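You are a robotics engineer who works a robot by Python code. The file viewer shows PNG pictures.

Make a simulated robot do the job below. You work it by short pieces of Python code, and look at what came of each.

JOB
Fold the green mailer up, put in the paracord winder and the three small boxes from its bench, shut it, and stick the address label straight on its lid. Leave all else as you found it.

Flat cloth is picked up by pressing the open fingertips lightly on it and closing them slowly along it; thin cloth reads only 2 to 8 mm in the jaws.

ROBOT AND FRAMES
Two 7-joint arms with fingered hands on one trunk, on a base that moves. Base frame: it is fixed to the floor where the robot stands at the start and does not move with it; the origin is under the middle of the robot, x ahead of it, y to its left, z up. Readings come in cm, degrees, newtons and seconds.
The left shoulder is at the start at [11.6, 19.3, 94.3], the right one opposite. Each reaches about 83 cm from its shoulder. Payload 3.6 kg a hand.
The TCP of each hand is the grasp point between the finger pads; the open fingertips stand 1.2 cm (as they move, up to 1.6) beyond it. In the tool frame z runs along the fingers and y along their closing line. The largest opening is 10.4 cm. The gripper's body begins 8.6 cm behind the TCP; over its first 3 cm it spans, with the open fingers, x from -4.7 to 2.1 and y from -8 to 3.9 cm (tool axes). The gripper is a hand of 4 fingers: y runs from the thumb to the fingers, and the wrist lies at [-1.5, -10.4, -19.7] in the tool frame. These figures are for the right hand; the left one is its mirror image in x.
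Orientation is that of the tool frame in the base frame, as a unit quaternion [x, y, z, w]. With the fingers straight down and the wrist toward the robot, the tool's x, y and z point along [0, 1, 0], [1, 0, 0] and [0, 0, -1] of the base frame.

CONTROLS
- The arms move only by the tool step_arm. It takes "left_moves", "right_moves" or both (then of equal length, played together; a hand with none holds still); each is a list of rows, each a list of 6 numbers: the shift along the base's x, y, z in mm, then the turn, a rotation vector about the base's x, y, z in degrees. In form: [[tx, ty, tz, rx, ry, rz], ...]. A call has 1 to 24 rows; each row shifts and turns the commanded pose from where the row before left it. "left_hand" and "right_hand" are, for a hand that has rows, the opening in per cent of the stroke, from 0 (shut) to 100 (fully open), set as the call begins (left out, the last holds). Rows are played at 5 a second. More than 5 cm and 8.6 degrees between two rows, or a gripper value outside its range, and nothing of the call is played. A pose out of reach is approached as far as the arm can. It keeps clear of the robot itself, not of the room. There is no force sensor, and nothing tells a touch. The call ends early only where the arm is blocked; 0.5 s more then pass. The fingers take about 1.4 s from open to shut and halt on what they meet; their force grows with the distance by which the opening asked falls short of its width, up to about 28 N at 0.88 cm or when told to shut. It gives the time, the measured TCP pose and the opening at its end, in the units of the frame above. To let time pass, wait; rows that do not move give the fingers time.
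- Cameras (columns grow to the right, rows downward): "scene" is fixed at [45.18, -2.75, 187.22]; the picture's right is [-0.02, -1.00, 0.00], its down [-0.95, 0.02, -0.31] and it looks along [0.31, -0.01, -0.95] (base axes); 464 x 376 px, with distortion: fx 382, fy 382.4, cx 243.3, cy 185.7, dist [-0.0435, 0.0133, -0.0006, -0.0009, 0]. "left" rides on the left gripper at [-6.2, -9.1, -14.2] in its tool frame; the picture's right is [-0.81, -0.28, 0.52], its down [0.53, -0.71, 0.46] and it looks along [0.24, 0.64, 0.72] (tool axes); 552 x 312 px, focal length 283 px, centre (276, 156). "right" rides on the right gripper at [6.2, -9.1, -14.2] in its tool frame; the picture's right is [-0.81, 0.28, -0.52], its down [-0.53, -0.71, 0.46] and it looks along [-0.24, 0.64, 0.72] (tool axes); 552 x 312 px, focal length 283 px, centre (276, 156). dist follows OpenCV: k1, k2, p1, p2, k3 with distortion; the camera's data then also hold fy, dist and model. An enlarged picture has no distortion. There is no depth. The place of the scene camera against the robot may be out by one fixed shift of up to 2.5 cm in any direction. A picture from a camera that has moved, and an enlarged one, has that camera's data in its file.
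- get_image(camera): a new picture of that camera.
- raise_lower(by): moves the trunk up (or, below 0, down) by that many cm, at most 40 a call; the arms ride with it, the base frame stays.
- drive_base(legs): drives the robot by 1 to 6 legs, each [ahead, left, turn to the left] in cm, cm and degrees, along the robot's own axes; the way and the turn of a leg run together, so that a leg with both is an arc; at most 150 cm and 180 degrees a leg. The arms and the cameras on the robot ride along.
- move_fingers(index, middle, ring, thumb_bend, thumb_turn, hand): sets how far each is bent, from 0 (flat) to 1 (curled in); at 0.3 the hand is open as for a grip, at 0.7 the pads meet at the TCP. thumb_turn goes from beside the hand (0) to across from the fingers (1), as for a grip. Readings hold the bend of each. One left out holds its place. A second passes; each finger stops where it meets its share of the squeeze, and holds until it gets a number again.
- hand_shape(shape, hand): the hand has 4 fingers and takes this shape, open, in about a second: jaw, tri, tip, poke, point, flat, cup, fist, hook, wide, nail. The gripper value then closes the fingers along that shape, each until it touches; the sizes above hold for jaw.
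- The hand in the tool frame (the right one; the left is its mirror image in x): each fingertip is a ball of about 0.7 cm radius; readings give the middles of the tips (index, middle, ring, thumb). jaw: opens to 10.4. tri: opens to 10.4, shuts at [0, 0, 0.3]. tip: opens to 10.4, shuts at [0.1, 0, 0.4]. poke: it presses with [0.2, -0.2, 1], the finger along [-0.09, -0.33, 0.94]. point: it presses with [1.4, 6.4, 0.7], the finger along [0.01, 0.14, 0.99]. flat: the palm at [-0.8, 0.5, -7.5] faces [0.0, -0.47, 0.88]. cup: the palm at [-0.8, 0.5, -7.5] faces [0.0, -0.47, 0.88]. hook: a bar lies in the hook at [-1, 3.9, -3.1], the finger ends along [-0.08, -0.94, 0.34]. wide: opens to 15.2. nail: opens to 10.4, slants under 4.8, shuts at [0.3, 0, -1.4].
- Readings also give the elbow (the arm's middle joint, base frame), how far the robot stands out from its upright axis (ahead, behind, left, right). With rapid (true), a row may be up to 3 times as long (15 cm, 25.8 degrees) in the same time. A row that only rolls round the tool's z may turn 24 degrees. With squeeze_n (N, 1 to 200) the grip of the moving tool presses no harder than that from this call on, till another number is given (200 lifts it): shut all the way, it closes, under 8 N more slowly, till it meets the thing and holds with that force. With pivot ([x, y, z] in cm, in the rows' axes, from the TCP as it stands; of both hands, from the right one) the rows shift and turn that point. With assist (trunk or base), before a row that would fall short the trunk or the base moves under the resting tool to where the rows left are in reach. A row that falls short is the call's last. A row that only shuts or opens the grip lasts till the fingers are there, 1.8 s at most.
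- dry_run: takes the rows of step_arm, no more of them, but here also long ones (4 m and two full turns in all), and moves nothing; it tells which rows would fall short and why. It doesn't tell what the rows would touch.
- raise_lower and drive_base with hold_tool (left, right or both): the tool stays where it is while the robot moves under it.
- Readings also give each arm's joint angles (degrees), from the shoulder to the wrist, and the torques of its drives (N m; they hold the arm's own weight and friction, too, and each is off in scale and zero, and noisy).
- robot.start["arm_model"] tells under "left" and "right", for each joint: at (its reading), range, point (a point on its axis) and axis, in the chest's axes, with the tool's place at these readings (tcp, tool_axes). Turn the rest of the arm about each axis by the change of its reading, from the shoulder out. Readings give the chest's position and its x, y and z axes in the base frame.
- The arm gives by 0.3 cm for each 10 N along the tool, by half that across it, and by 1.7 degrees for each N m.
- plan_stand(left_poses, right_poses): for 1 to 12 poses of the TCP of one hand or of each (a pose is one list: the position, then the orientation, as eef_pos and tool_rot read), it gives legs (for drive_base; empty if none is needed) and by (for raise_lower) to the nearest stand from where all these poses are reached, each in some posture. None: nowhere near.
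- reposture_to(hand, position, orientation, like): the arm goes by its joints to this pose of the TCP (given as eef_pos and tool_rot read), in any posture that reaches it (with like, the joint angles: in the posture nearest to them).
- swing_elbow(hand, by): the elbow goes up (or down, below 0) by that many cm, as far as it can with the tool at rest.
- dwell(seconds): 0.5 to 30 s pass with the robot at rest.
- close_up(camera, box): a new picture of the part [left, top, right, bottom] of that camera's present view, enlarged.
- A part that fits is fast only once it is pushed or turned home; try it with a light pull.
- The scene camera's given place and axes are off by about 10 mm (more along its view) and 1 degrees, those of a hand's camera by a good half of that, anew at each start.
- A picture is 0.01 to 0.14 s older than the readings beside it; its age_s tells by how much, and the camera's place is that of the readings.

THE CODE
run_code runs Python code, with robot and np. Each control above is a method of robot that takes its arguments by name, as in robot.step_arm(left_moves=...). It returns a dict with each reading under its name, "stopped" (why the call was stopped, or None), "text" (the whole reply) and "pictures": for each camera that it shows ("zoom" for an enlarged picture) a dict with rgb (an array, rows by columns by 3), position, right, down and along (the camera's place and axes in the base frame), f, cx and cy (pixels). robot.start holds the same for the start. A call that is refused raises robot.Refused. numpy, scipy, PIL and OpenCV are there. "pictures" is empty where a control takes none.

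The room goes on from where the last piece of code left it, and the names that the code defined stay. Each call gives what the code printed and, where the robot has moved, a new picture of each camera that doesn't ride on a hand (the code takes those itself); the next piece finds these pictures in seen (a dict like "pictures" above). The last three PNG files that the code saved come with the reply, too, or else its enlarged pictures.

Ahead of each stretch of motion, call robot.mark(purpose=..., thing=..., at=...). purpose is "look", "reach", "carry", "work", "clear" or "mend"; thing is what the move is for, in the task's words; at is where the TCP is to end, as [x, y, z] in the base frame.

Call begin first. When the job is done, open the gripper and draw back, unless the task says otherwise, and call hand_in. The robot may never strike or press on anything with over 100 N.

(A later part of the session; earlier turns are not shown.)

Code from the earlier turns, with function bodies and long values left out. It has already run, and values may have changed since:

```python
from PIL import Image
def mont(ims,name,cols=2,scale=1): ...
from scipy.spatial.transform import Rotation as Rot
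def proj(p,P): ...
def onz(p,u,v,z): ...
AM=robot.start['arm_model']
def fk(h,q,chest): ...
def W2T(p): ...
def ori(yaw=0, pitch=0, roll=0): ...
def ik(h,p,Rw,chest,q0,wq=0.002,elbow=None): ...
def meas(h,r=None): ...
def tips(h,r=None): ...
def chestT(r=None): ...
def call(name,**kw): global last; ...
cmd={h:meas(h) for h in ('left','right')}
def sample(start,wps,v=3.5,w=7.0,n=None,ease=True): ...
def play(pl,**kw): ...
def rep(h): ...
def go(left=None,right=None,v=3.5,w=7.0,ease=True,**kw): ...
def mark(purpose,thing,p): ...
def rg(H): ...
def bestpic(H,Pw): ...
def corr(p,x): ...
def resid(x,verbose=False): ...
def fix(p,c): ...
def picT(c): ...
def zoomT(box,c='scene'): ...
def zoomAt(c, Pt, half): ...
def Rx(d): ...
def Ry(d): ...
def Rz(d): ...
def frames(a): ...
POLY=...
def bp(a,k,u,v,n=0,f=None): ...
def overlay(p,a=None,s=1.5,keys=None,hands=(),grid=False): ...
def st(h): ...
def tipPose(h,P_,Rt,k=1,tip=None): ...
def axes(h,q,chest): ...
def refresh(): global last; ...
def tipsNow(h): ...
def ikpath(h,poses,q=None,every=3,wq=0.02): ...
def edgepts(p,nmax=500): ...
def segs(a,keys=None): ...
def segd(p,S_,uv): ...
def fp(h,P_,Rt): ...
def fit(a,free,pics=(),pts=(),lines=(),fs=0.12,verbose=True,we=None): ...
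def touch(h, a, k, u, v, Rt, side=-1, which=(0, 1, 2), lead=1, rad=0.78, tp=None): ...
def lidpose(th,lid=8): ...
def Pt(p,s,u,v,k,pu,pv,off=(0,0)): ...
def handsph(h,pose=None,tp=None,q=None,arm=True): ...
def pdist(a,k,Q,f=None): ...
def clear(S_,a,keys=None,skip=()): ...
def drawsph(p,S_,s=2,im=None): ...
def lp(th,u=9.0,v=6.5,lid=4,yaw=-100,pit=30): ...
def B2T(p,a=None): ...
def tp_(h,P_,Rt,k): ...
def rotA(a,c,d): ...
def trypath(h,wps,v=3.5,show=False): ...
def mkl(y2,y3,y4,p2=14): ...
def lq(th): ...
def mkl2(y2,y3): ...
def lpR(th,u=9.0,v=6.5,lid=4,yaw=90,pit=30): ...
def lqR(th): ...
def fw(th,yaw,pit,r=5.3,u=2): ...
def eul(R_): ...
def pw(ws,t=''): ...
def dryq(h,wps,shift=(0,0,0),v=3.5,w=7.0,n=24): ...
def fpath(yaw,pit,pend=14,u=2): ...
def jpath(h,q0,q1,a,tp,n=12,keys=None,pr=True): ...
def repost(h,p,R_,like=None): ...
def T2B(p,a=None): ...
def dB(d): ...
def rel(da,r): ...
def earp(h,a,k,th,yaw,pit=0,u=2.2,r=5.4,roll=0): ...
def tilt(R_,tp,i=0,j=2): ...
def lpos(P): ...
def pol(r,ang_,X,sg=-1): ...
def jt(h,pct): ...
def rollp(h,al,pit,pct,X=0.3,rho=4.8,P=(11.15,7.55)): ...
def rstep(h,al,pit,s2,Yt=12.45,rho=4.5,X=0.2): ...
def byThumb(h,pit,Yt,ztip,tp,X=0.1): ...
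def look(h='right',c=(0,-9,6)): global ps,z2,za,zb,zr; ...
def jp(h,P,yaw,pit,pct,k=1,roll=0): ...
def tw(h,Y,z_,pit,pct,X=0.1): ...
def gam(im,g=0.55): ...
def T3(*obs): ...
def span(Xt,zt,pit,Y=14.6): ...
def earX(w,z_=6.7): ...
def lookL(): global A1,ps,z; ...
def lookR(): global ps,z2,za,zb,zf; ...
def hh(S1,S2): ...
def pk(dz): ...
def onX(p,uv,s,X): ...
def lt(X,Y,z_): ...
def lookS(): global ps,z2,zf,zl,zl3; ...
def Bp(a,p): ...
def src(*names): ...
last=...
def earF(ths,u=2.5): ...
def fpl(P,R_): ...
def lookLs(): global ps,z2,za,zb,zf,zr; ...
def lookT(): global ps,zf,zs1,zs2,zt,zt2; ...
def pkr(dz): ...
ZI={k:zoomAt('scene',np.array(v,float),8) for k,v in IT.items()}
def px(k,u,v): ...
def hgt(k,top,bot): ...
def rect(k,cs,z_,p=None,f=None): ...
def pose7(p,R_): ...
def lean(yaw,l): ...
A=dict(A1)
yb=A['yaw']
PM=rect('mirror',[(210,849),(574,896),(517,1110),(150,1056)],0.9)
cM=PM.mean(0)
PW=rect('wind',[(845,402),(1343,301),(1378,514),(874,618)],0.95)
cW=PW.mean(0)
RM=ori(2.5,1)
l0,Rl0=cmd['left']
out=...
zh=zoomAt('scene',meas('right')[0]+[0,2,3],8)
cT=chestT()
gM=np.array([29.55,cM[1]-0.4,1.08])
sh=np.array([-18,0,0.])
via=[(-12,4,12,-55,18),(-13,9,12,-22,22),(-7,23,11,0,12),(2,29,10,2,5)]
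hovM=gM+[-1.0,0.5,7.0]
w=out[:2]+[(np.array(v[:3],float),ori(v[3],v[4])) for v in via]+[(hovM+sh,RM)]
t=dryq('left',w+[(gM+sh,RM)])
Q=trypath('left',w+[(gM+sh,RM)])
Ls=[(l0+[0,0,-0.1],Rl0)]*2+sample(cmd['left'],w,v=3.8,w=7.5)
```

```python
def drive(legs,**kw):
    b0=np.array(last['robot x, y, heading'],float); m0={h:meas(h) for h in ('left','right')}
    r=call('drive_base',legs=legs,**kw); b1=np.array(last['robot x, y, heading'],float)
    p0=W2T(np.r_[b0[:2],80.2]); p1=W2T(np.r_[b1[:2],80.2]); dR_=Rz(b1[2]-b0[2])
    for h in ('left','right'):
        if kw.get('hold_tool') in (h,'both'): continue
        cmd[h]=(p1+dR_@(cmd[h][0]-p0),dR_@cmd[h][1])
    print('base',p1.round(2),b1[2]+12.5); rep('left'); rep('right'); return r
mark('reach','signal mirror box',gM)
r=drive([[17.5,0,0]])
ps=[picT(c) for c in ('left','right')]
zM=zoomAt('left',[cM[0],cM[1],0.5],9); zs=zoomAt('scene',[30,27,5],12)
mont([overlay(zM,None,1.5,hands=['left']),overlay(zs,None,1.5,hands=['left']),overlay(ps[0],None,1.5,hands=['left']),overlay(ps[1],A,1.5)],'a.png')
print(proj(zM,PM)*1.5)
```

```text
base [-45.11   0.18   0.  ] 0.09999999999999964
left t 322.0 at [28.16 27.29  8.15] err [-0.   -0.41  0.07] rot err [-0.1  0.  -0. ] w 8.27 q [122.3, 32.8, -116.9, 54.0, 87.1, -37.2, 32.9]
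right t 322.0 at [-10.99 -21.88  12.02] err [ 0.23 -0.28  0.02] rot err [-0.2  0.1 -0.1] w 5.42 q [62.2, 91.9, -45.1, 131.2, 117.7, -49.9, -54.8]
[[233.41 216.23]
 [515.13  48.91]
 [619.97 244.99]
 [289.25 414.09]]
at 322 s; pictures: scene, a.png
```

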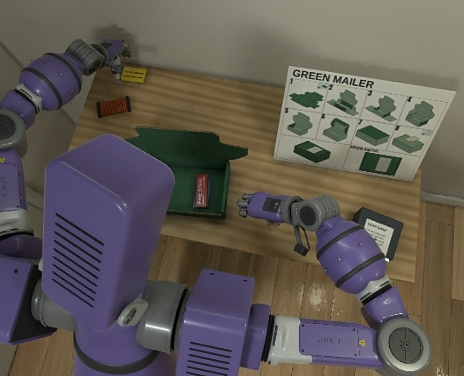

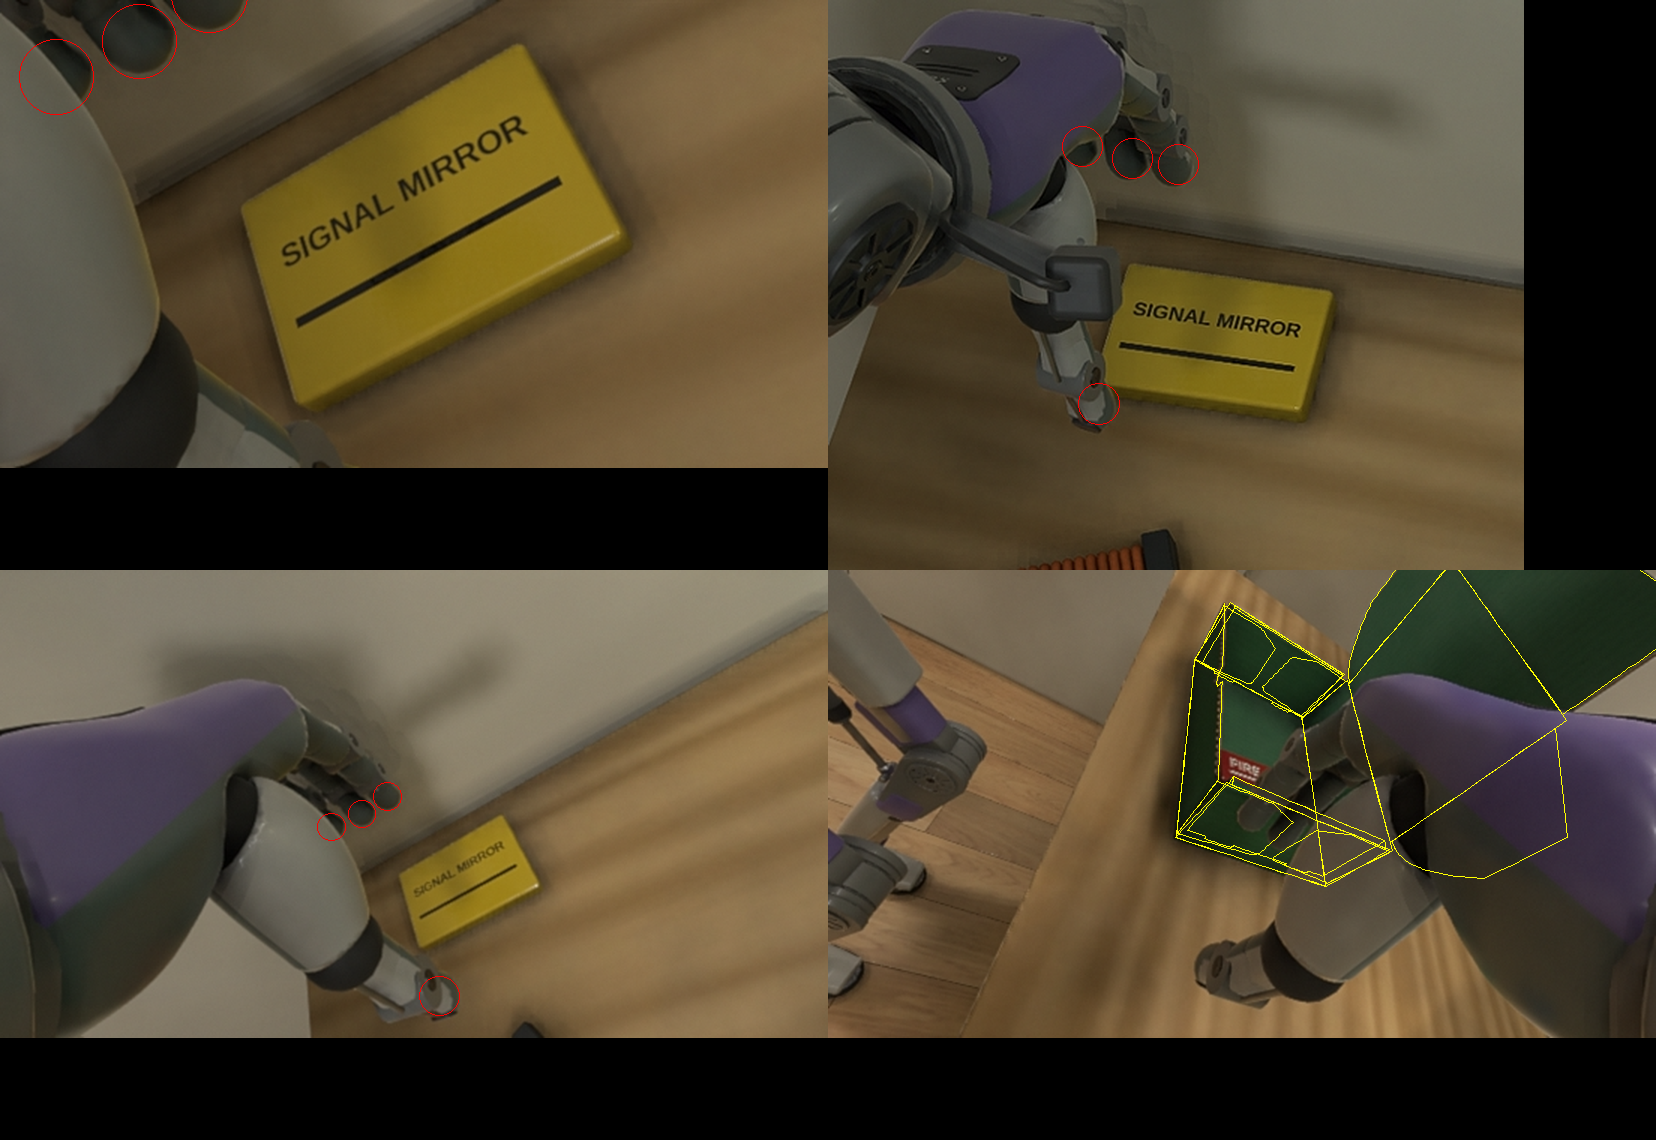

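```python
for h in ('left','right'): cmd[h]=meas(h)
Ps=[]
for sc_,rc in (((210,849),(242,204)),((574,896),(522,42)),((517,1110),(621,232)),((150,1056),(296,401))):
    P,e=T3((ZI['mirror'],px('mirror',*sc_),1),(zM,rc,1.5)); print(P.round(2),e, onz(zM,rc[0]/1.5,rc[1]/1.5,0.95).round(2)); Ps.append(onz(zM,rc[0]/1.5,rc[1]/1.5,0.95))
print('bench back edge',onz(zM,140/1.5,200/1.5,-0.13).round(2),onz(zM,515/1.5,2/1.5,-0.13).round(2))
Ps=np.array(Ps); far=(Ps[0]+Ps[1])/2; print(far,Ps.mean(0))
gM=np.array([far[0]+0.72+0.42-4.85,Ps.mean(0)[1]-0.35,1.08]); print(gM)
lw=[(gM+[-0.1,0,2.2],RM,2.0),(gM,RM,0.6)]
t=dryq('left',lw); print(t)
if t.startswith('every'):
    r=go(left=lw); st('left')
    ps=[picT(c) for c in ('left','right')]
    zM2=zoomAt('left',[cM[0]+1,cM[1],1.5],9); zs=zoomAt('scene',[30,27,3],10)
    mont([overlay(zM2,None,1.5,hands=['left']),overlay(zs,None,1.5,hands=['left'])],'a.png')
```

```text
[29.34 27.98  6.77] [0.11, 0.11] [33.15 30.71  0.95]
[32.95 23.02  1.61] [0.01, 0.01] [33.42 23.11  0.95]
[28.26 22.97  1.1 ] [0.12, 0.12] [28.46 22.95  0.95]
[28.9  31.48 -0.7 ] [0.11, 0.11] [28.18 30.56  0.95]
bench back edge [35.51 34.13 -0.13] [35.24 23.   -0.13]
[33.29 26.91  0.95] [30.8  26.83  0.95]
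[29.58 26.48  1.08]
every row is in reach
STOPPED stopped in row 7 (left hand): the arm was blocked; the commanded pose is now the measured one
t: 323.8
left_eef_pos: [117.45, 32.48, 81.96]
left_tool_rot: [0.772, 0.632, 0.049, 0.04]
left_width: 7.43
left_shape: jaw
left_bend: [0.41, 0.45, 0.41, 0.4, 0.99]
left_fingertips: [[-0.6, 4.54, 0.41], [0.98, 3.86, 0.44], [2.66, 4.58, -0.05], [0.05, -4.57, 0.37]]
left_joint angles: [114.4, 30.1, -119.3, 49.9, 75.7, -25.0, 42.2]
left_joint torques: [22.43, -5.37, 15.71, -9.63, -1.67, 6.01, 0.13]
left_elbow: [80.82, 46.08, 112.17]
right_eef_pos: [67.42, -6.72, 92.26]
right_tool_rot: [0.195, 0.98, 0.05, 0.011]
right_width: 5.42
right_shape: jaw
right_bend: [0.49, 0.49, 0.49, 0.5, 1.0]
right_fingertips: [[0.66, 3.39, 0.39], [-1.16, 3.39, 0.38], [-2.73, 3.41, -0.03], [-0.02, -3.44, 0.37]]
right_joint angles: [62.2, 91.9, -45.0, 131.2, 117.7, -49.9, -54.8]
right_joint torques: [4.59, 10.04, 8.18, 1.36, 0.55, 0.39, 0.09]
right_elbow: [38.17, -29.55, 115.73]
left joints allow a turn about the tool's z of: [0.0, -50.0]
trunk travel left (down, up): [-39.1, 14.5]
robot x, y, heading: [39.42, 22.06, -12.5]
stands out: [80.2, 26.3, 40.7, 57.1]
chest position: [44.52, 20.6, 116.74]
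chest axes: [[0.8562, -0.1883, -0.4811], [0.2145, 0.9767, -0.0004], [0.4699, -0.1028, 0.8767]]
stopped in row 7 (left hand): the arm was blocked; the commanded pose is now the measured one
left t 323.8 at [29.03 27.31  1.76] err [0. 0. 0.] rot err [0. 0. 0.] w 7.43 q [114.4, 30.1, -119.3, 49.9, 75.7, -25.0, 42.2]
left bend [0.41, 0.45, 0.41, 0.4, 0.99] tips [[-0.6, 4.54, 0.41], [0.98, 3.86, 0.44], [2.66, 4.58, -0.05], [0.05, -4.57, 0.37]] tq [22.43, -5.37, 15.71, -9.63, -1.67, 6.01, 0.13] 
 tipsT [[33.59, 26.8, 1.9], [32.89, 28.37, 1.83], [33.51, 30.05, 2.44], [24.54, 27.29, 0.83]]
at 324 s; pictures: scene, a.png
```

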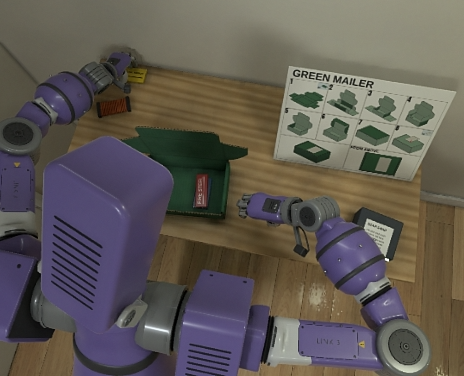

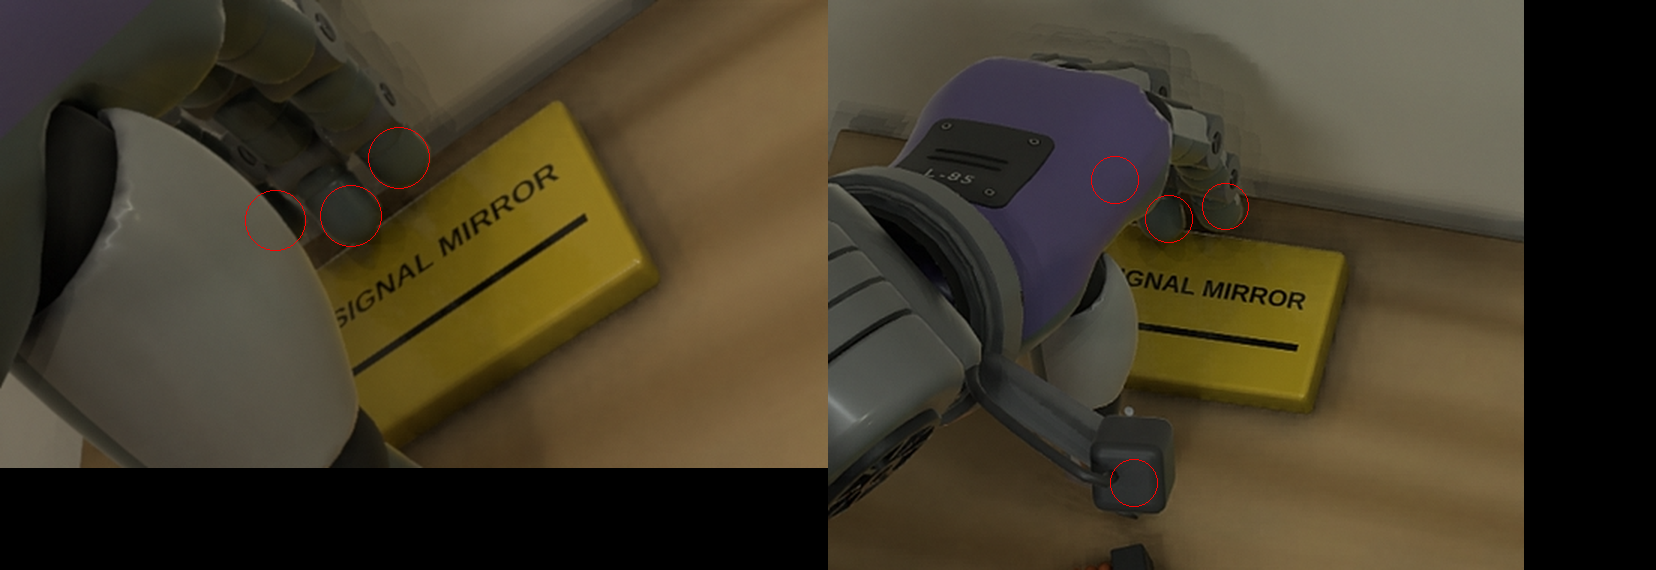

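```python
q=np.array(last['left_joint angles'],float); cT=chestT()
def jac(h,q,P_):
    p0,R0,_=fk(h,q,cT); loc=R0.T@(P_-p0); J=[]
    for i in range(7):
        d=np.zeros(7); d[i]=0.5; p1,R1,_=fk(h,q+d,cT); J.append(np.r_[((p1+R1@loc)-P_)/100,Rot.from_matrix(R1@R0.T).as_rotvec()]/np.radians(0.5))
    return np.array(J)
tq0=np.array(last['left_joint torques']); J=jac('left',q,tips('left')[1]+[2,0,4])
l0,Rl0=cmd['left']
mark('mend','back off from the wall',l0+[-2,0,1.5])
r=go(left=[(l0+[-1.2,0,0.6],Rl0,1.0),(l0+[-2.0,0,1.5],Rl0,1.0)],ease=False); st('left')
dt=tq0-np.array(last['left_joint torques']); print(dt.round(1)); print('wrench by the hand',np.linalg.lstsq(J,dt,rcond=None)[0].round(1),'force only',np.linalg.lstsq(J[:,:3],dt,rcond=None)[0].round(1))
ps=[picT(c) for c in ('left','right')]
zM2=zoomAt('left',[cM[0]+1,cM[1],1.5],9); zs=zoomAt('scene',[30,27,3],10)
mont([overlay(zM2,None,1.5,hands=['left']),overlay(zs,None,1.5,hands=['left'])],'a.png'); print(proj(zM2,Ps)*1.5)
```

```text
left t 325.7 at [27.49 26.96  3.74] err [ 0.46 -0.35  0.48] rot err [-1.   2.6  1.1] w 7.74 q [118.4, 34.0, -118.8, 58.5, 73.8, -30.4, 45.8]
left bend [0.41, 0.4, 0.41, 0.4, 0.99] tips [[-0.6, 4.54, 0.41], [1.09, 4.49, 0.49], [2.83, 4.61, 0.04], [0.05, -4.57, 0.37]] tq [13.92, -0.06, 8.25, -2.71, -0.14, 0.66, -0.05] 
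 tipsT [[32.07, 26.54, 3.68], [31.95, 28.23, 3.61], [31.97, 29.97, 4.08], [22.96, 26.83, 3.02]]
[ 8.5 -5.3  7.5 -6.9 -1.5  5.4  0.2]
wrench by the hand [ 66.1   3.4 -13.3  -2.    0.7  -1.5] force only [ 60.5  -0.2 -11.5]
[[290.43 271.88]
 [556.79 100.64]
 [637.99 269.2 ]
 [321.82 452.92]]
at 326 s; pictures: scene, a.png
```

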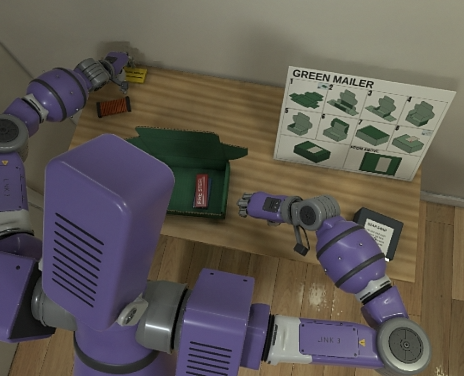

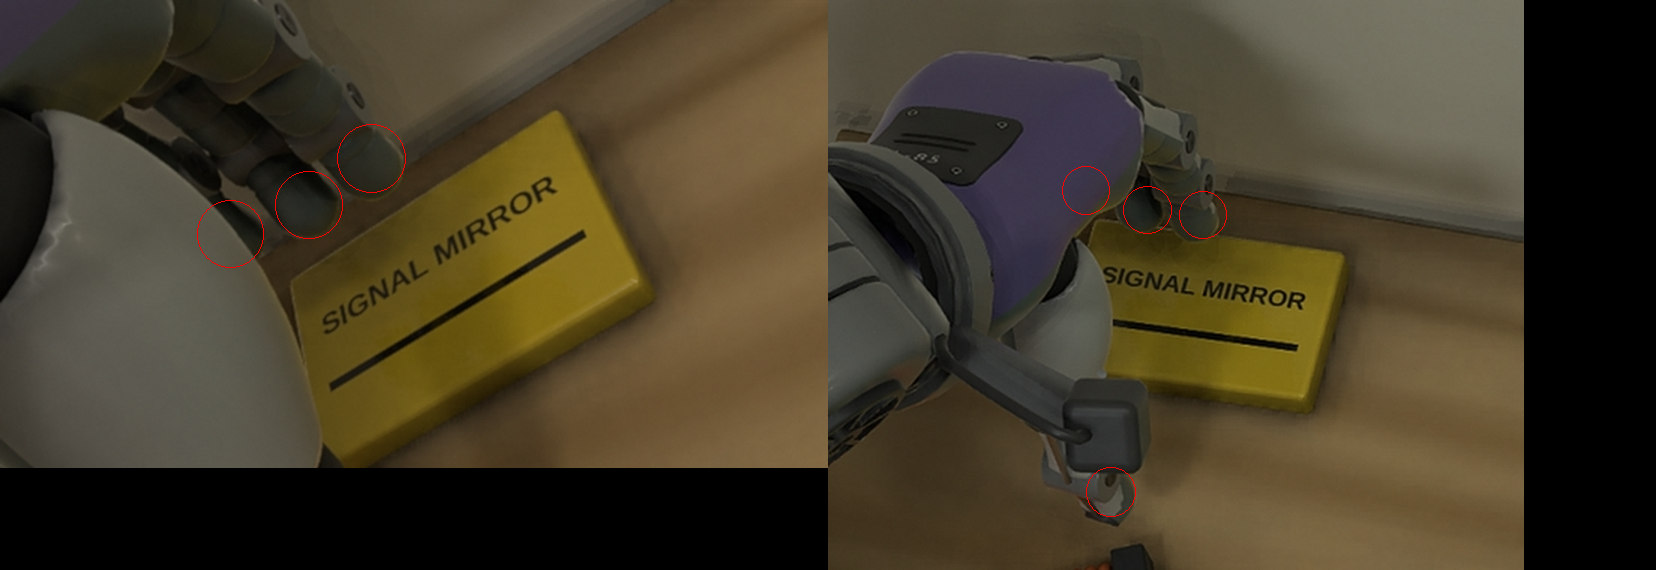

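```python
cmd['left']=meas('left'); l0,Rl0=cmd['left']
RW=ori(24.6,1); gW=np.array([cW[0],cW[1],1.08])-RW@np.array([0.5,0,0])*[1,1,0]
lw=[(l0+[-3,0.5,2.2],ori(8,3)),(gW+[0.5,0,4.2],RW),(gW+[0,0,1.5],RW,1.8),(gW,RW,0.7)]
print(dryq('left',lw)); Q=trypath('left',lw)
RWp=ori(yb-90,1); plW=B2T([-0.2,4.2,0])-RWp@np.array([0.5,0,0])*[1,1,0]+[0,0,1.4]
for via in ([(14,30,9,12,10),(6,30,11,-15,26),(-3,27,12,-48,26),(-6.5,16,11.5,-72,10)],
            [(14,30,9,12,3),(6,30,11,-15,3),(-3,27,12,-48,3),(-6.5,16,11.5,-72,2)],
            [(12,29,9,10,12),(2,27,12,-15,25),(-5,22,12,-45,22),(-6.5,13,11.5,-72,8)],
            [(12,29,9,10,8),(2,27,12,-15,14),(-5,22,12,-45,14),(-6.5,13,11.5,-72,6)]):
    w=lw+[(gW+[0,0,3],RW)]+[(np.array(v[:3],float),ori(v[3],v[4])) for v in via]+[(plW+[-0.4,0.5,8.8],RWp),(plW,RWp)]
    print(via,dryq('left',w)[:200]); Q=trypath('left',w)
    print(min((clear(handsph('left',l,jt('left',50),arm=False),A)[0]) for l in sample(cmd['left'],w)[:-3]))
```

```text
every row is in reach
left n 9 maxerr 0.0 at 1 maxstep [ 3.  4.  1.  9.  6.  7. 11.] min [ 117.   37. -119.   64.   48.  -54.   53.] max [ 123.   47. -115.   86.   69.  -34.   87.] end [ 117.   46. -115.   85.   48.  -53.   87.]
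[(14, 30, 9, 12, 10), (6, 30, 11, -15, 26), (-3, 27, 12, -48, 26), (-6.5, 16, 11.5, -72, 10)] every row is in reach
left n 31 maxerr 0.7 at 18 maxstep [18.  9. 15. 10. 57.  9. 60.] min [  97.   37. -119.   65.   14.  -55.  -64.] max [125.  99. -93. 130. 134.  -6.  87.] end [ 113.   46. -113.  118.   82.  -31.  -14.]
(0.8, 'dL', 'f2')
[(14, 30, 9, 12, 3), (6, 30, 11, -15, 3), (-3, 27, 12, -48, 3), (-6.5, 16, 11.5, -72, 2)] every row is in reach
left n 29 maxerr 0.0 at 1 maxstep [ 4.  7.  2. 10.  7.  7. 12.] min [ 111.   37. -119.   65.   48.  -55.  -23.] max [ 130.   90. -106.  131.   99.  -33.   87.] end [ 111.   47. -109.  118.   82.  -33.  -15.]
(0.3, 'dL', 'f2')
[(12, 29, 9, 10, 12), (2, 27, 12, -15, 25), (-5, 22, 12, -45, 22), (-6.5, 13, 11.5, -72, 8)] every row is in reach
left n 30 maxerr 0.2 at 19 maxstep [ 6.  9.  6. 11. 26.  8. 28.] min [ 101.   37. -119.   65.   13.  -56.  -22.] max [124.  97. -92. 136.  95. -13.  87.] end [101.  48. -98. 118.  80. -40. -16.]
(1.0, 'dL', 'f2')
[(12, 29, 9, 10, 8), (2, 27, 12, -15, 14), (-5, 22, 12, -45, 14), (-6.5, 13, 11.5, -72, 6)] every row is in reach
left n 29 maxerr 0.1 at 18 maxstep [ 4.  9.  2. 11. 11.  7. 15.] min [ 110.   37. -119.   65.   36.  -56.  -18.] max [ 126.   94. -105.  136.   94.  -28.   87.] end [ 110.   47. -108.  118.   81.  -34.  -15.]
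(0.7, 'dL', 'f2')
at 326 s; pictures: scene
```

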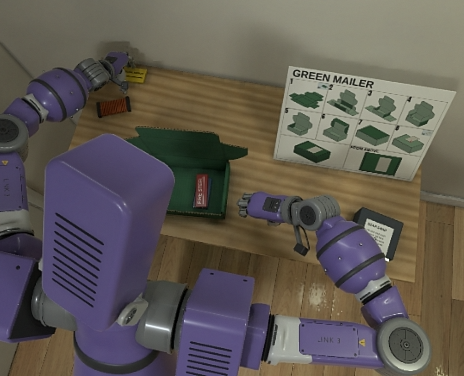

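```python
mark('reach','paracord winder',gW)
r=go(left=lw,left_hand=64); st('left')
ps=[picT(c) for c in ('left','right')]
zW=zoomAt('left',cW,9); zs=zoomAt('scene',cW+[0,0,2],11)
mont([overlay(zW,None,1.5,hands=['left']),overlay(zs,None,1.5,hands=['left'])],'a.png'); print(proj(zW,PW)*1.5)
```

```text
left t 328.1 at [18.39 29.58  1.11] err [0.03 0.   0.03] rot err [0.1 0.1 0.1] w 6.77 q [121.8, 44.5, -123.3, 84.5, 49.9, -49.6, 90.1]
left bend [0.44, 0.44, 0.44, 0.44, 0.99] tips [[-0.55, 3.96, 0.44], [1.13, 4.15, 0.42], [2.83, 4.11, -0.02], [0.07, -4.1, 0.31]] tq [11.72, -0.92, 9.61, -2.02, -0.42, -0.08, 0.02] 
 tipsT [[22.23, 30.74, 0.73], [21.7, 32.35, 0.76], [20.95, 33.87, 1.2], [14.64, 27.94, 0.73]]
[[228.03 247.49]
 [572.87  29.31]
 [668.82 216.89]
 [247.81 448.73]]
at 328 s; pictures: scene, a.png
```

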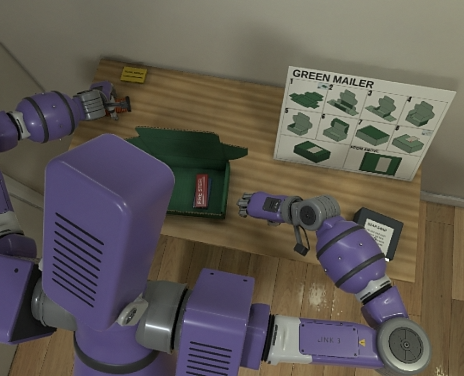

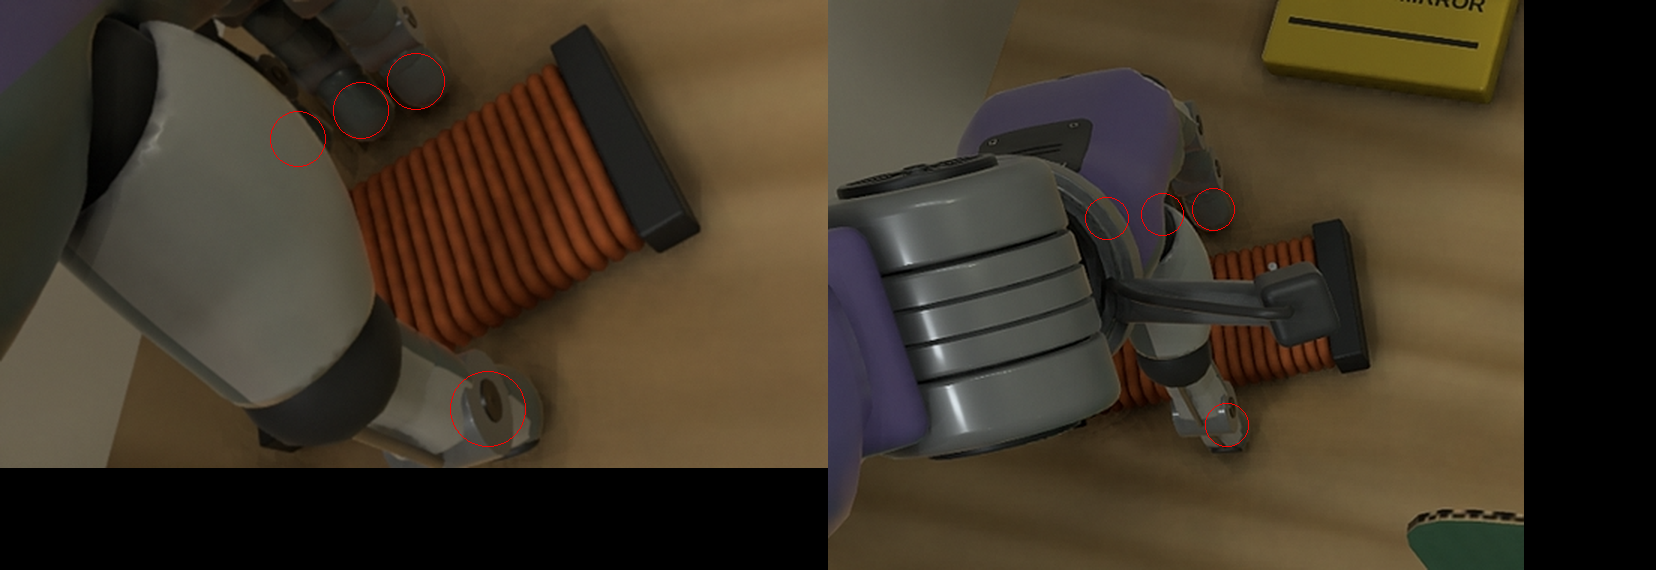

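```python
l0,Rl0=cmd['left']
mark('carry','paracord winder into the green mailer',plW)
r=play({'left':[(l0+[0,0,-0.03],Rl0)]*6+sample(cmd['left'],[(l0+[0,0,1.0],Rl0,0.7),(l0+[-1.0,0,4.0],ori(21,2),2.0)])},left_hand=0,squeeze_n=10); st('left')
ps=[picT(c) for c in ('left','right')]
zW=zoomAt('left',meas('left')[0],9); zs=zoomAt('scene',cW+[0,0,2],11)
mont([overlay(zW,None,1.5,hands=['left']),overlay(zs,None,1.5,hands=['left'])],'a.png')
```

```text
left t 331.6 at [17.38 29.49  5.34] err [ 0.02 -0.09  0.26] rot err [-0.2  0.2 -0.1] w 3.99 q [128.5, 49.1, -124.2, 92.1, 51.2, -51.0, 86.0]
left bend [0.56, 0.56, 0.56, 0.55, 1.0] tips [[-0.55, 2.56, 0.4], [1.16, 2.58, 0.4], [2.77, 2.58, 0.09], [-0.01, -3.13, 0.23]] tq [11.44, -2.46, 10.17, -1.97, -0.42, 0.07, -0.06] 
 tipsT [[19.98, 29.89, 5.02], [19.38, 31.5, 5.02], [18.8, 33.0, 5.32], [14.47, 28.37, 5.01]]
at 332 s; pictures: scene, a.png
```

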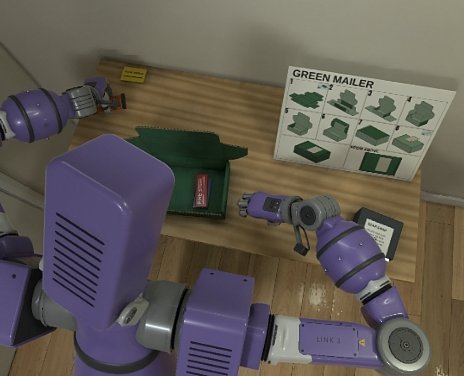

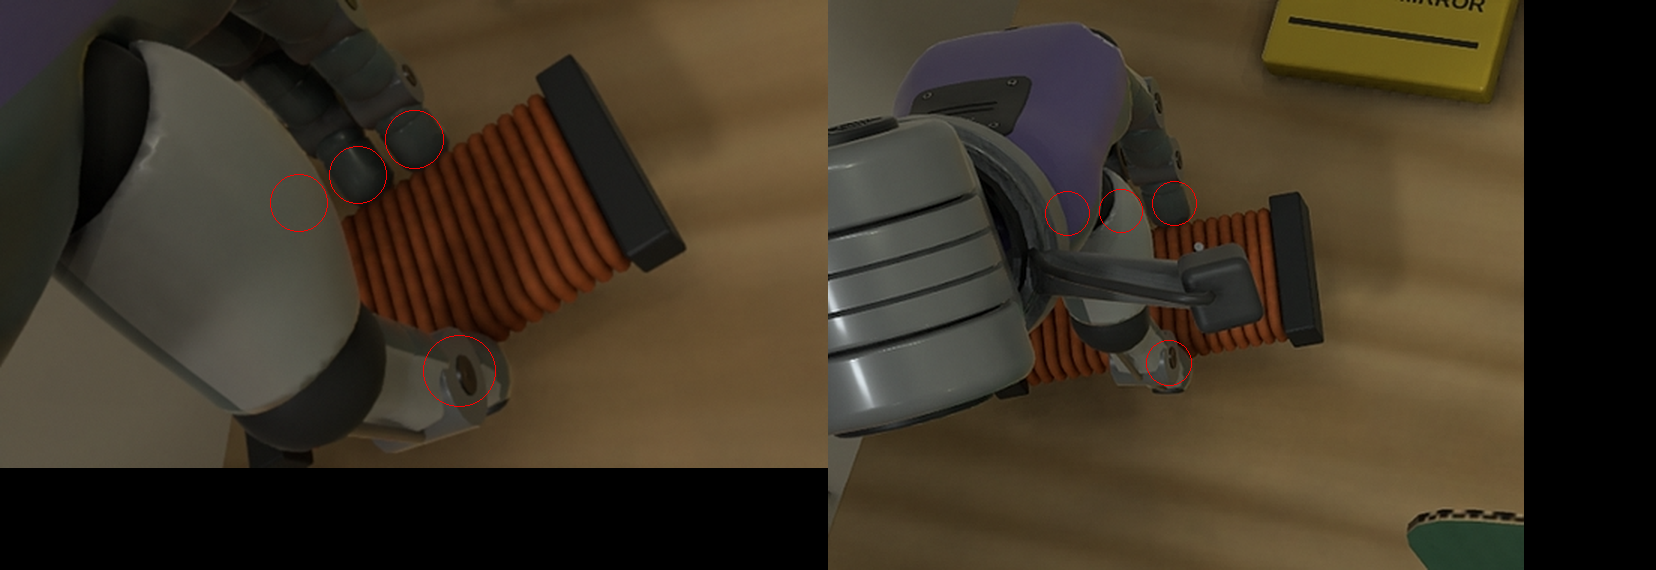

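```python
offW=np.array([0.5,-0.25,0.65]); plW=B2T([-0.2,3.7,0])-RWp@offW*[1,1,0]+[0,0,1.38]
def withobj(h,pose,tp,off_,hx,hy):
    S_=handsph(h,pose,tp,arm=False); p,R_=pose
    for x in np.linspace(-hx+0.5,hx-0.5,9):
        for y in np.linspace(-hy+0.5,hy-0.5,5): S_.append((p+R_@(off_+[x,y,0]),0.6,'obj'))
    return S_
via=[(13,30,8.5,8,3),(5,30.5,10.5,-20,3),(-4.5,28,11,-50,3),(-8.8,18,11,-74,2),(-6.8,8,10.6,-83,1)]
w=[(np.array(v[:3],float),ori(v[3],v[4])) for v in via]+[(plW+[-0.3,0,7.6],RWp,3),(plW+[0,0,1.8],RWp,2.6),(plW,RWp,0.6)]
t=dryq('left',w); print(t); Q=trypath('left',w)
Ls=sample(cmd['left'],w); cl=[clear(withobj('left',l,jt('left',42),offW,5.15,2.55),A,keys=[k for k in POLY if k!='base'])[0] for l in Ls]; print(cl)
print(min(hh(handsph('left',l,jt('left',42),arm=False),handsph('right'))[0] for l in Ls))
if t.startswith('every') and min(c[0] for c in cl)>0.3:
    r=go(left=w); st('left')
    ps=[picT(c) for c in ('left','right')]
    z=zoomAt('scene',[-4,0,3],22)
    mont([overlay(z,A,1.5,hands=['left','right'],keys=['base','F','lid']),overlay(z,None,1.5),gam(overlay(ps[0],None,1.5,hands=['left']),.7),gam(overlay(ps[1],A,1.5,keys=['base','F','lid']),.7)],'a.png')
```

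```text
every row is in reach
left n 25 maxerr 0.0 at 5 maxstep [ 3.  8.  1.  7.  7.  3. 14.] min [ 113.   45. -124.   96.   50.  -50.  -31.] max [ 137.   93. -110.  133.  102.  -32.   83.] end [ 113.   45. -111.  118.   82.  -32.  -13.]
[(7.2, 'dL', 'cam'), (5.4, 'dL', 'cam'), (5.2, 'dL', 'cam'), (6.2, 'dL', 'cam'), (8.1, 'dL', 'cam'), (10.0, 'dL', 'obj'), (9.0, 'dL', 'obj'), (7.9, 'dL', 'obj'), (7.7, 'dL', 'obj'), (7.0, 'dL', 'f0'), (6.4, 'dL', 'f1'), (3.9, 'dL', 'f1'), (2.7, 'dL', 'f2'), (3.8, 'dL', 'f2'), (3.0, 'oL', 'f0'), (2.0, 'iL', 'obj'), (1.8, 'iL', 'obj'), (1.8, 'iL', 'thumb'), (2.4, 'F', 'obj'), (2.3, 'F', 'obj'), (2.0, 'iL', 'thumb'), (1.5, 'iL', 'thumb'), (1.4, 'iL', 'thumb'), (1.4, 'iL', 'thumb'), (1.4, 'iL', 'thumb')]
15.1
left t 337.3 at [-5.18  3.31  1.51] err [0.09 0.04 0.13] rot err [ 0.  -0.3 -0.1] w 3.92 q [122.9, 41.4, -124.3, 118.3, 83.1, -23.0, -9.7]
left bend [0.56, 0.55, 0.56, 0.54, 1.0] tips [[-0.62, 2.64, 0.41], [1.16, 2.58, 0.4], [2.77, 2.58, 0.09], [-0.01, -3.13, 0.23]] tq [10.0, -0.85, 9.46, 0.92, 0.06, 0.91, 0.04] 
 tipsT [[-5.51, 0.61, 1.14], [-3.75, 0.86, 1.16], [-2.15, 1.03, 1.48], [-5.52, 6.41, 1.22]]
at 337 s; pictures: scene, a.png
```

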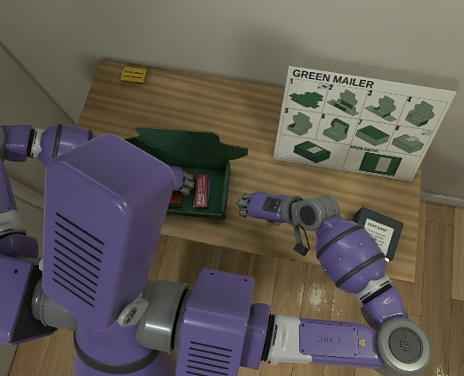

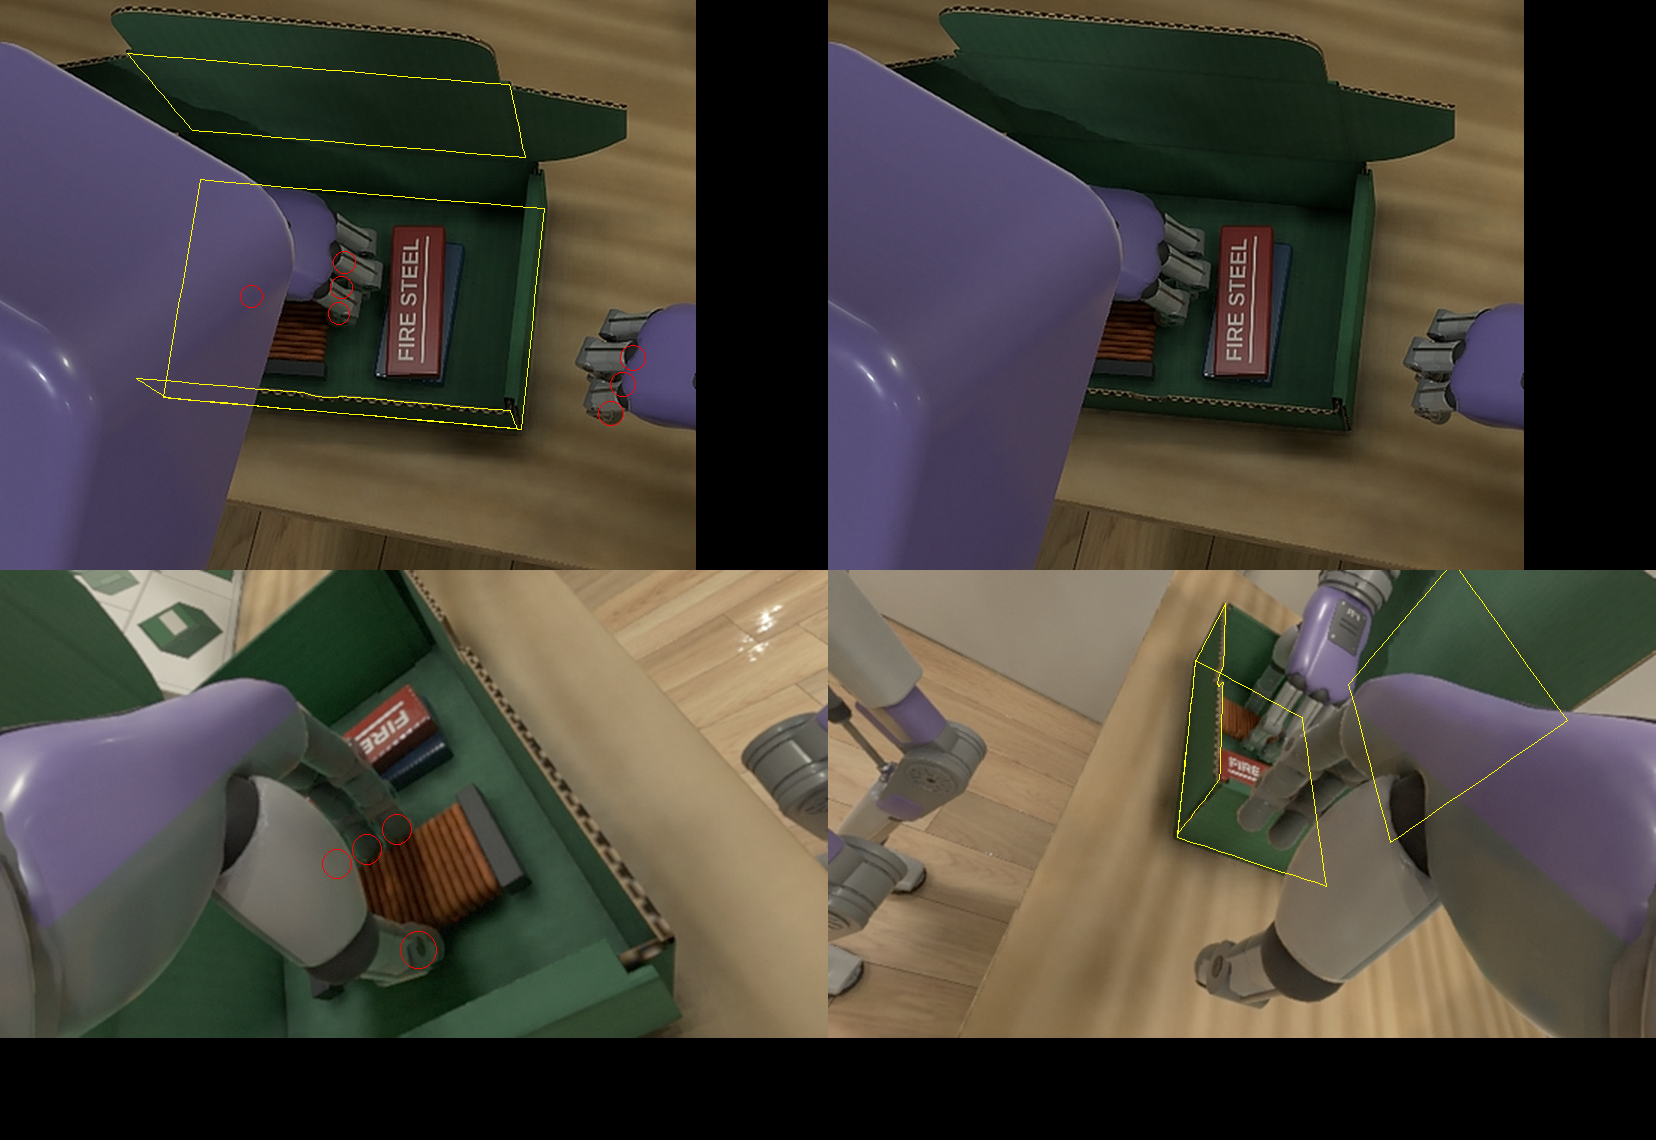

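```python
l0,Rl0=cmd['left']; cM=Ps.mean(0)
TP=np.array([-0.1,0,0.38])
out=[(l0+[0,0,1.6],Rl0,1.2),(l0+dB([-1.0,0.3,8.6]),Rl0,3),(np.array([-7.5,14,11]),ori(-84,1)),(np.array([-5,25,10.5]),lean(-85,8))]
for lam in (25,32,40):
    RM=lean(-87.5,lam); gM=np.array([cM[0]-0.25,cM[1],0.68])-RM@TP
    for D,E in ((0,0),(4,0),(7,0),(10,0),(13,0),(7,4)):
        sh=np.array([-D,-E,0.]); w=out+[(gM+sh+[-3,0,5],RM),(gM+sh,RM)]
        t=dryq('left',w); print(lam,D,E,t[:130])
        if t.startswith('every'): Q=trypath('left',w); break
```

```text
25 0 0 left hand would fall short: row 21, 22, 23 (row 21: the arm is stretched; short by 1.7 cm and 1.0 degrees; the last pose is in rea
25 4 0 left hand would fall short: row 21 (row 21: the arm is stretched; short by 1.5 cm and 0.0 degrees; the last pose is in reach with 
25 7 0 every row is in reach
left n 21 maxerr 0.0 at 19 maxstep [ 4.  7.  3. 12.  4.  4.  8.] min [ 102.   36. -123.   39.   84.  -54. -114.] max [131.  84. -90. 129. 133. -24. -10.] end [ 102.   36.  -90.   39.  133.  -54. -114.]
32 0 0 left hand would fall short: row 21, 22 (row 21: the arm is stretched; short by 2.3 cm and 0.0 degrees; the last pose is in reach w
32 4 0 every row is in reach
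left n 21 maxerr 0.1 at 20 maxstep [ 4.  7.  4. 14.  5.  4.  9.] min [ 100.   32. -123.   31.   84.  -52. -123.] max [131.  82. -85. 129. 134. -24. -10.] end [ 100.   32.  -85.   31.  134.  -52. -123.]
40 0 0 left hand would fall short: row 22 (row 22: the arm is stretched; short by 1.5 cm and 0.0 degrees; the last pose is in reach with 
40 4 0 every row is in reach
left n 21 maxerr 0.0 at 19 maxstep [ 4.  7.  5. 12.  5.  4.  9.] min [  96.   39. -123.   45.   84.  -51. -126.] max [131.  83. -82. 129. 134. -24. -10.] end [  96.   39.  -82.   45.  134.  -42. -126.]
at 337 s; pictures: scene
```

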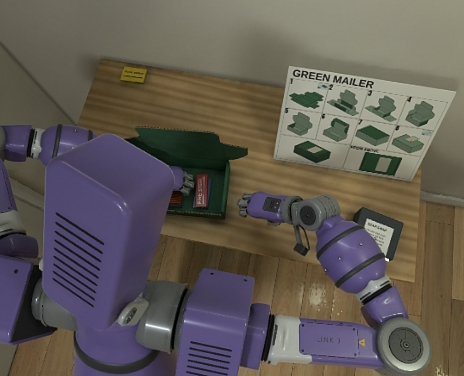

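```python
lam=30; RM=lean(-87.5,lam); gM=np.array([cM[0]-0.2,cM[1],0.70])-RM@TP
sh=np.array([-7,0,0.]); w=out+[(gM+sh+[-3,0,4.5],RM)]
t=dryq('left',w+[(gM+sh,RM)]); print(t)
Ls=[(l0+[0,0,0.05],Rl0)]*2+sample(cmd['left'],w,v=3.8)
cl=[clear(handsph('left',l,jt('left',54),arm=False),A,keys=[k for k in POLY if k!='base'])[0] for l in Ls]; print(cl)
if t.startswith('every') and min(c[0] for c in cl)>0.2:
    mark('reach','signal mirror box',gM)
    r=play({'left':Ls},left_hand=54)
    r=call('hand_shape',hand='left',shape='tip'); st('left')
    S_=handsph('left'); print('front of hand after drive',max(s[0][0]+s[1] for s in S_)+7)
    r=drive([[7,0,0]])
    for h in ('left','right'): cmd[h]=meas(h)
    st('left')
    ps=[picT(c) for c in ('left','right')]
    zM=zoomAt('left',[cM[0],cM[1],0.5],9); zs=zoomAt('scene',[28,27,5],14)
    mont([overlay(zM,None,1.5,hands=['left']),overlay(zs,None,1.5,hands=['left']),overlay(ps[0],None,1.5,hands=['left']),overlay(ps[1],A,1.5)],'a.png')
    print(proj(zM,Ps)*1.5)
```

```text
every row is in reach
[(1.2, 'iL', 'thumb'), (1.2, 'iL', 'thumb'), (1.2, 'iL', 'thumb'), (1.3, 'iL', 'thumb'), (2.3, 'iL', 'thumb'), (3.0, 'iL', 'thumb'), (1.9, 'iL', 'thumb'), (2.6, 'oL', 'thumb'), (2.5, 'iL', 'f1'), (2.8, 'oL', 'f0'), (2.6, 'dL', 'palm'), (2.6, 'dL', 'f2'), (2.3, 'dL', 'f2'), (1.8, 'dL', 'f1'), (3.6, 'dL', 'f0'), (5.9, 'dL', 'f0'), (8.2, 'dL', 'palm'), (10.8, 'dL', 'palm'), (13.6, 'dL', 'palm'), (15.0, 'dL', 'palm')]
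left t 342.7 at [20.5  26.81  5.71] err [ 0.   -0.01  0.13] rot err [ 0.2 -0.3 -0. ] w 5.62 q [112.7, 50.2, -104.2, 66.2, 137.5, -40.3, -108.4]
left bend [0.31, 0.9, 0.93, 0.33, 0.97] tips [[-0.03, 5.69, 0.18], [0.87, -0.36, -4.28], [2.54, -0.72, -5.35], [-0.06, -5.86, 0.19]] tq [11.8, 1.74, 9.77, -0.84, 0.52, 0.32, 0.02] 
 tipsT [[20.78, 21.18, 5.51], [19.05, 27.14, 9.83], [19.93, 27.53, 11.6], [20.26, 32.71, 5.53]]
front of hand after drive 28.92188887189926
base [-37.66  -0.15   0.  ] 0.0
left t 345.3 at [27.54 26.91  5.61] err [-0.22  0.48  0.03] rot err [ 0.2 -0.2 -0. ] w 9.73 q [112.6, 50.2, -104.1, 66.2, 137.6, -40.5, -108.4]
right t 345.3 at [ -4.06 -21.87  12.04] err [-0.34  0.41  0.02] rot err [ 0.  -0.2 -0.1] w 5.42 q [62.0, 91.8, -45.2, 131.1, 117.5, -49.8, -54.8]
left bend [0.31, 0.93, 0.95, 0.3, 0.97] tips [[-0.03, 5.69, 0.18], [0.88, -0.32, -4.65], [2.57, -0.67, -5.51], [0.0, -5.98, 0.24]] tq [11.77, 0.8, 10.14, -1.0, 0.57, 0.2, -0.04] 
 tipsT [[27.85, 21.23, 5.42], [25.95, 27.14, 10.07], [26.96, 27.53, 11.67], [27.4, 32.89, 5.43]]
[[395.9  462.46]
 [299.4  151.3 ]
 [397.62  26.33]
 [534.75 354.11]]
at 348 s; pictures: scene, a.png
```

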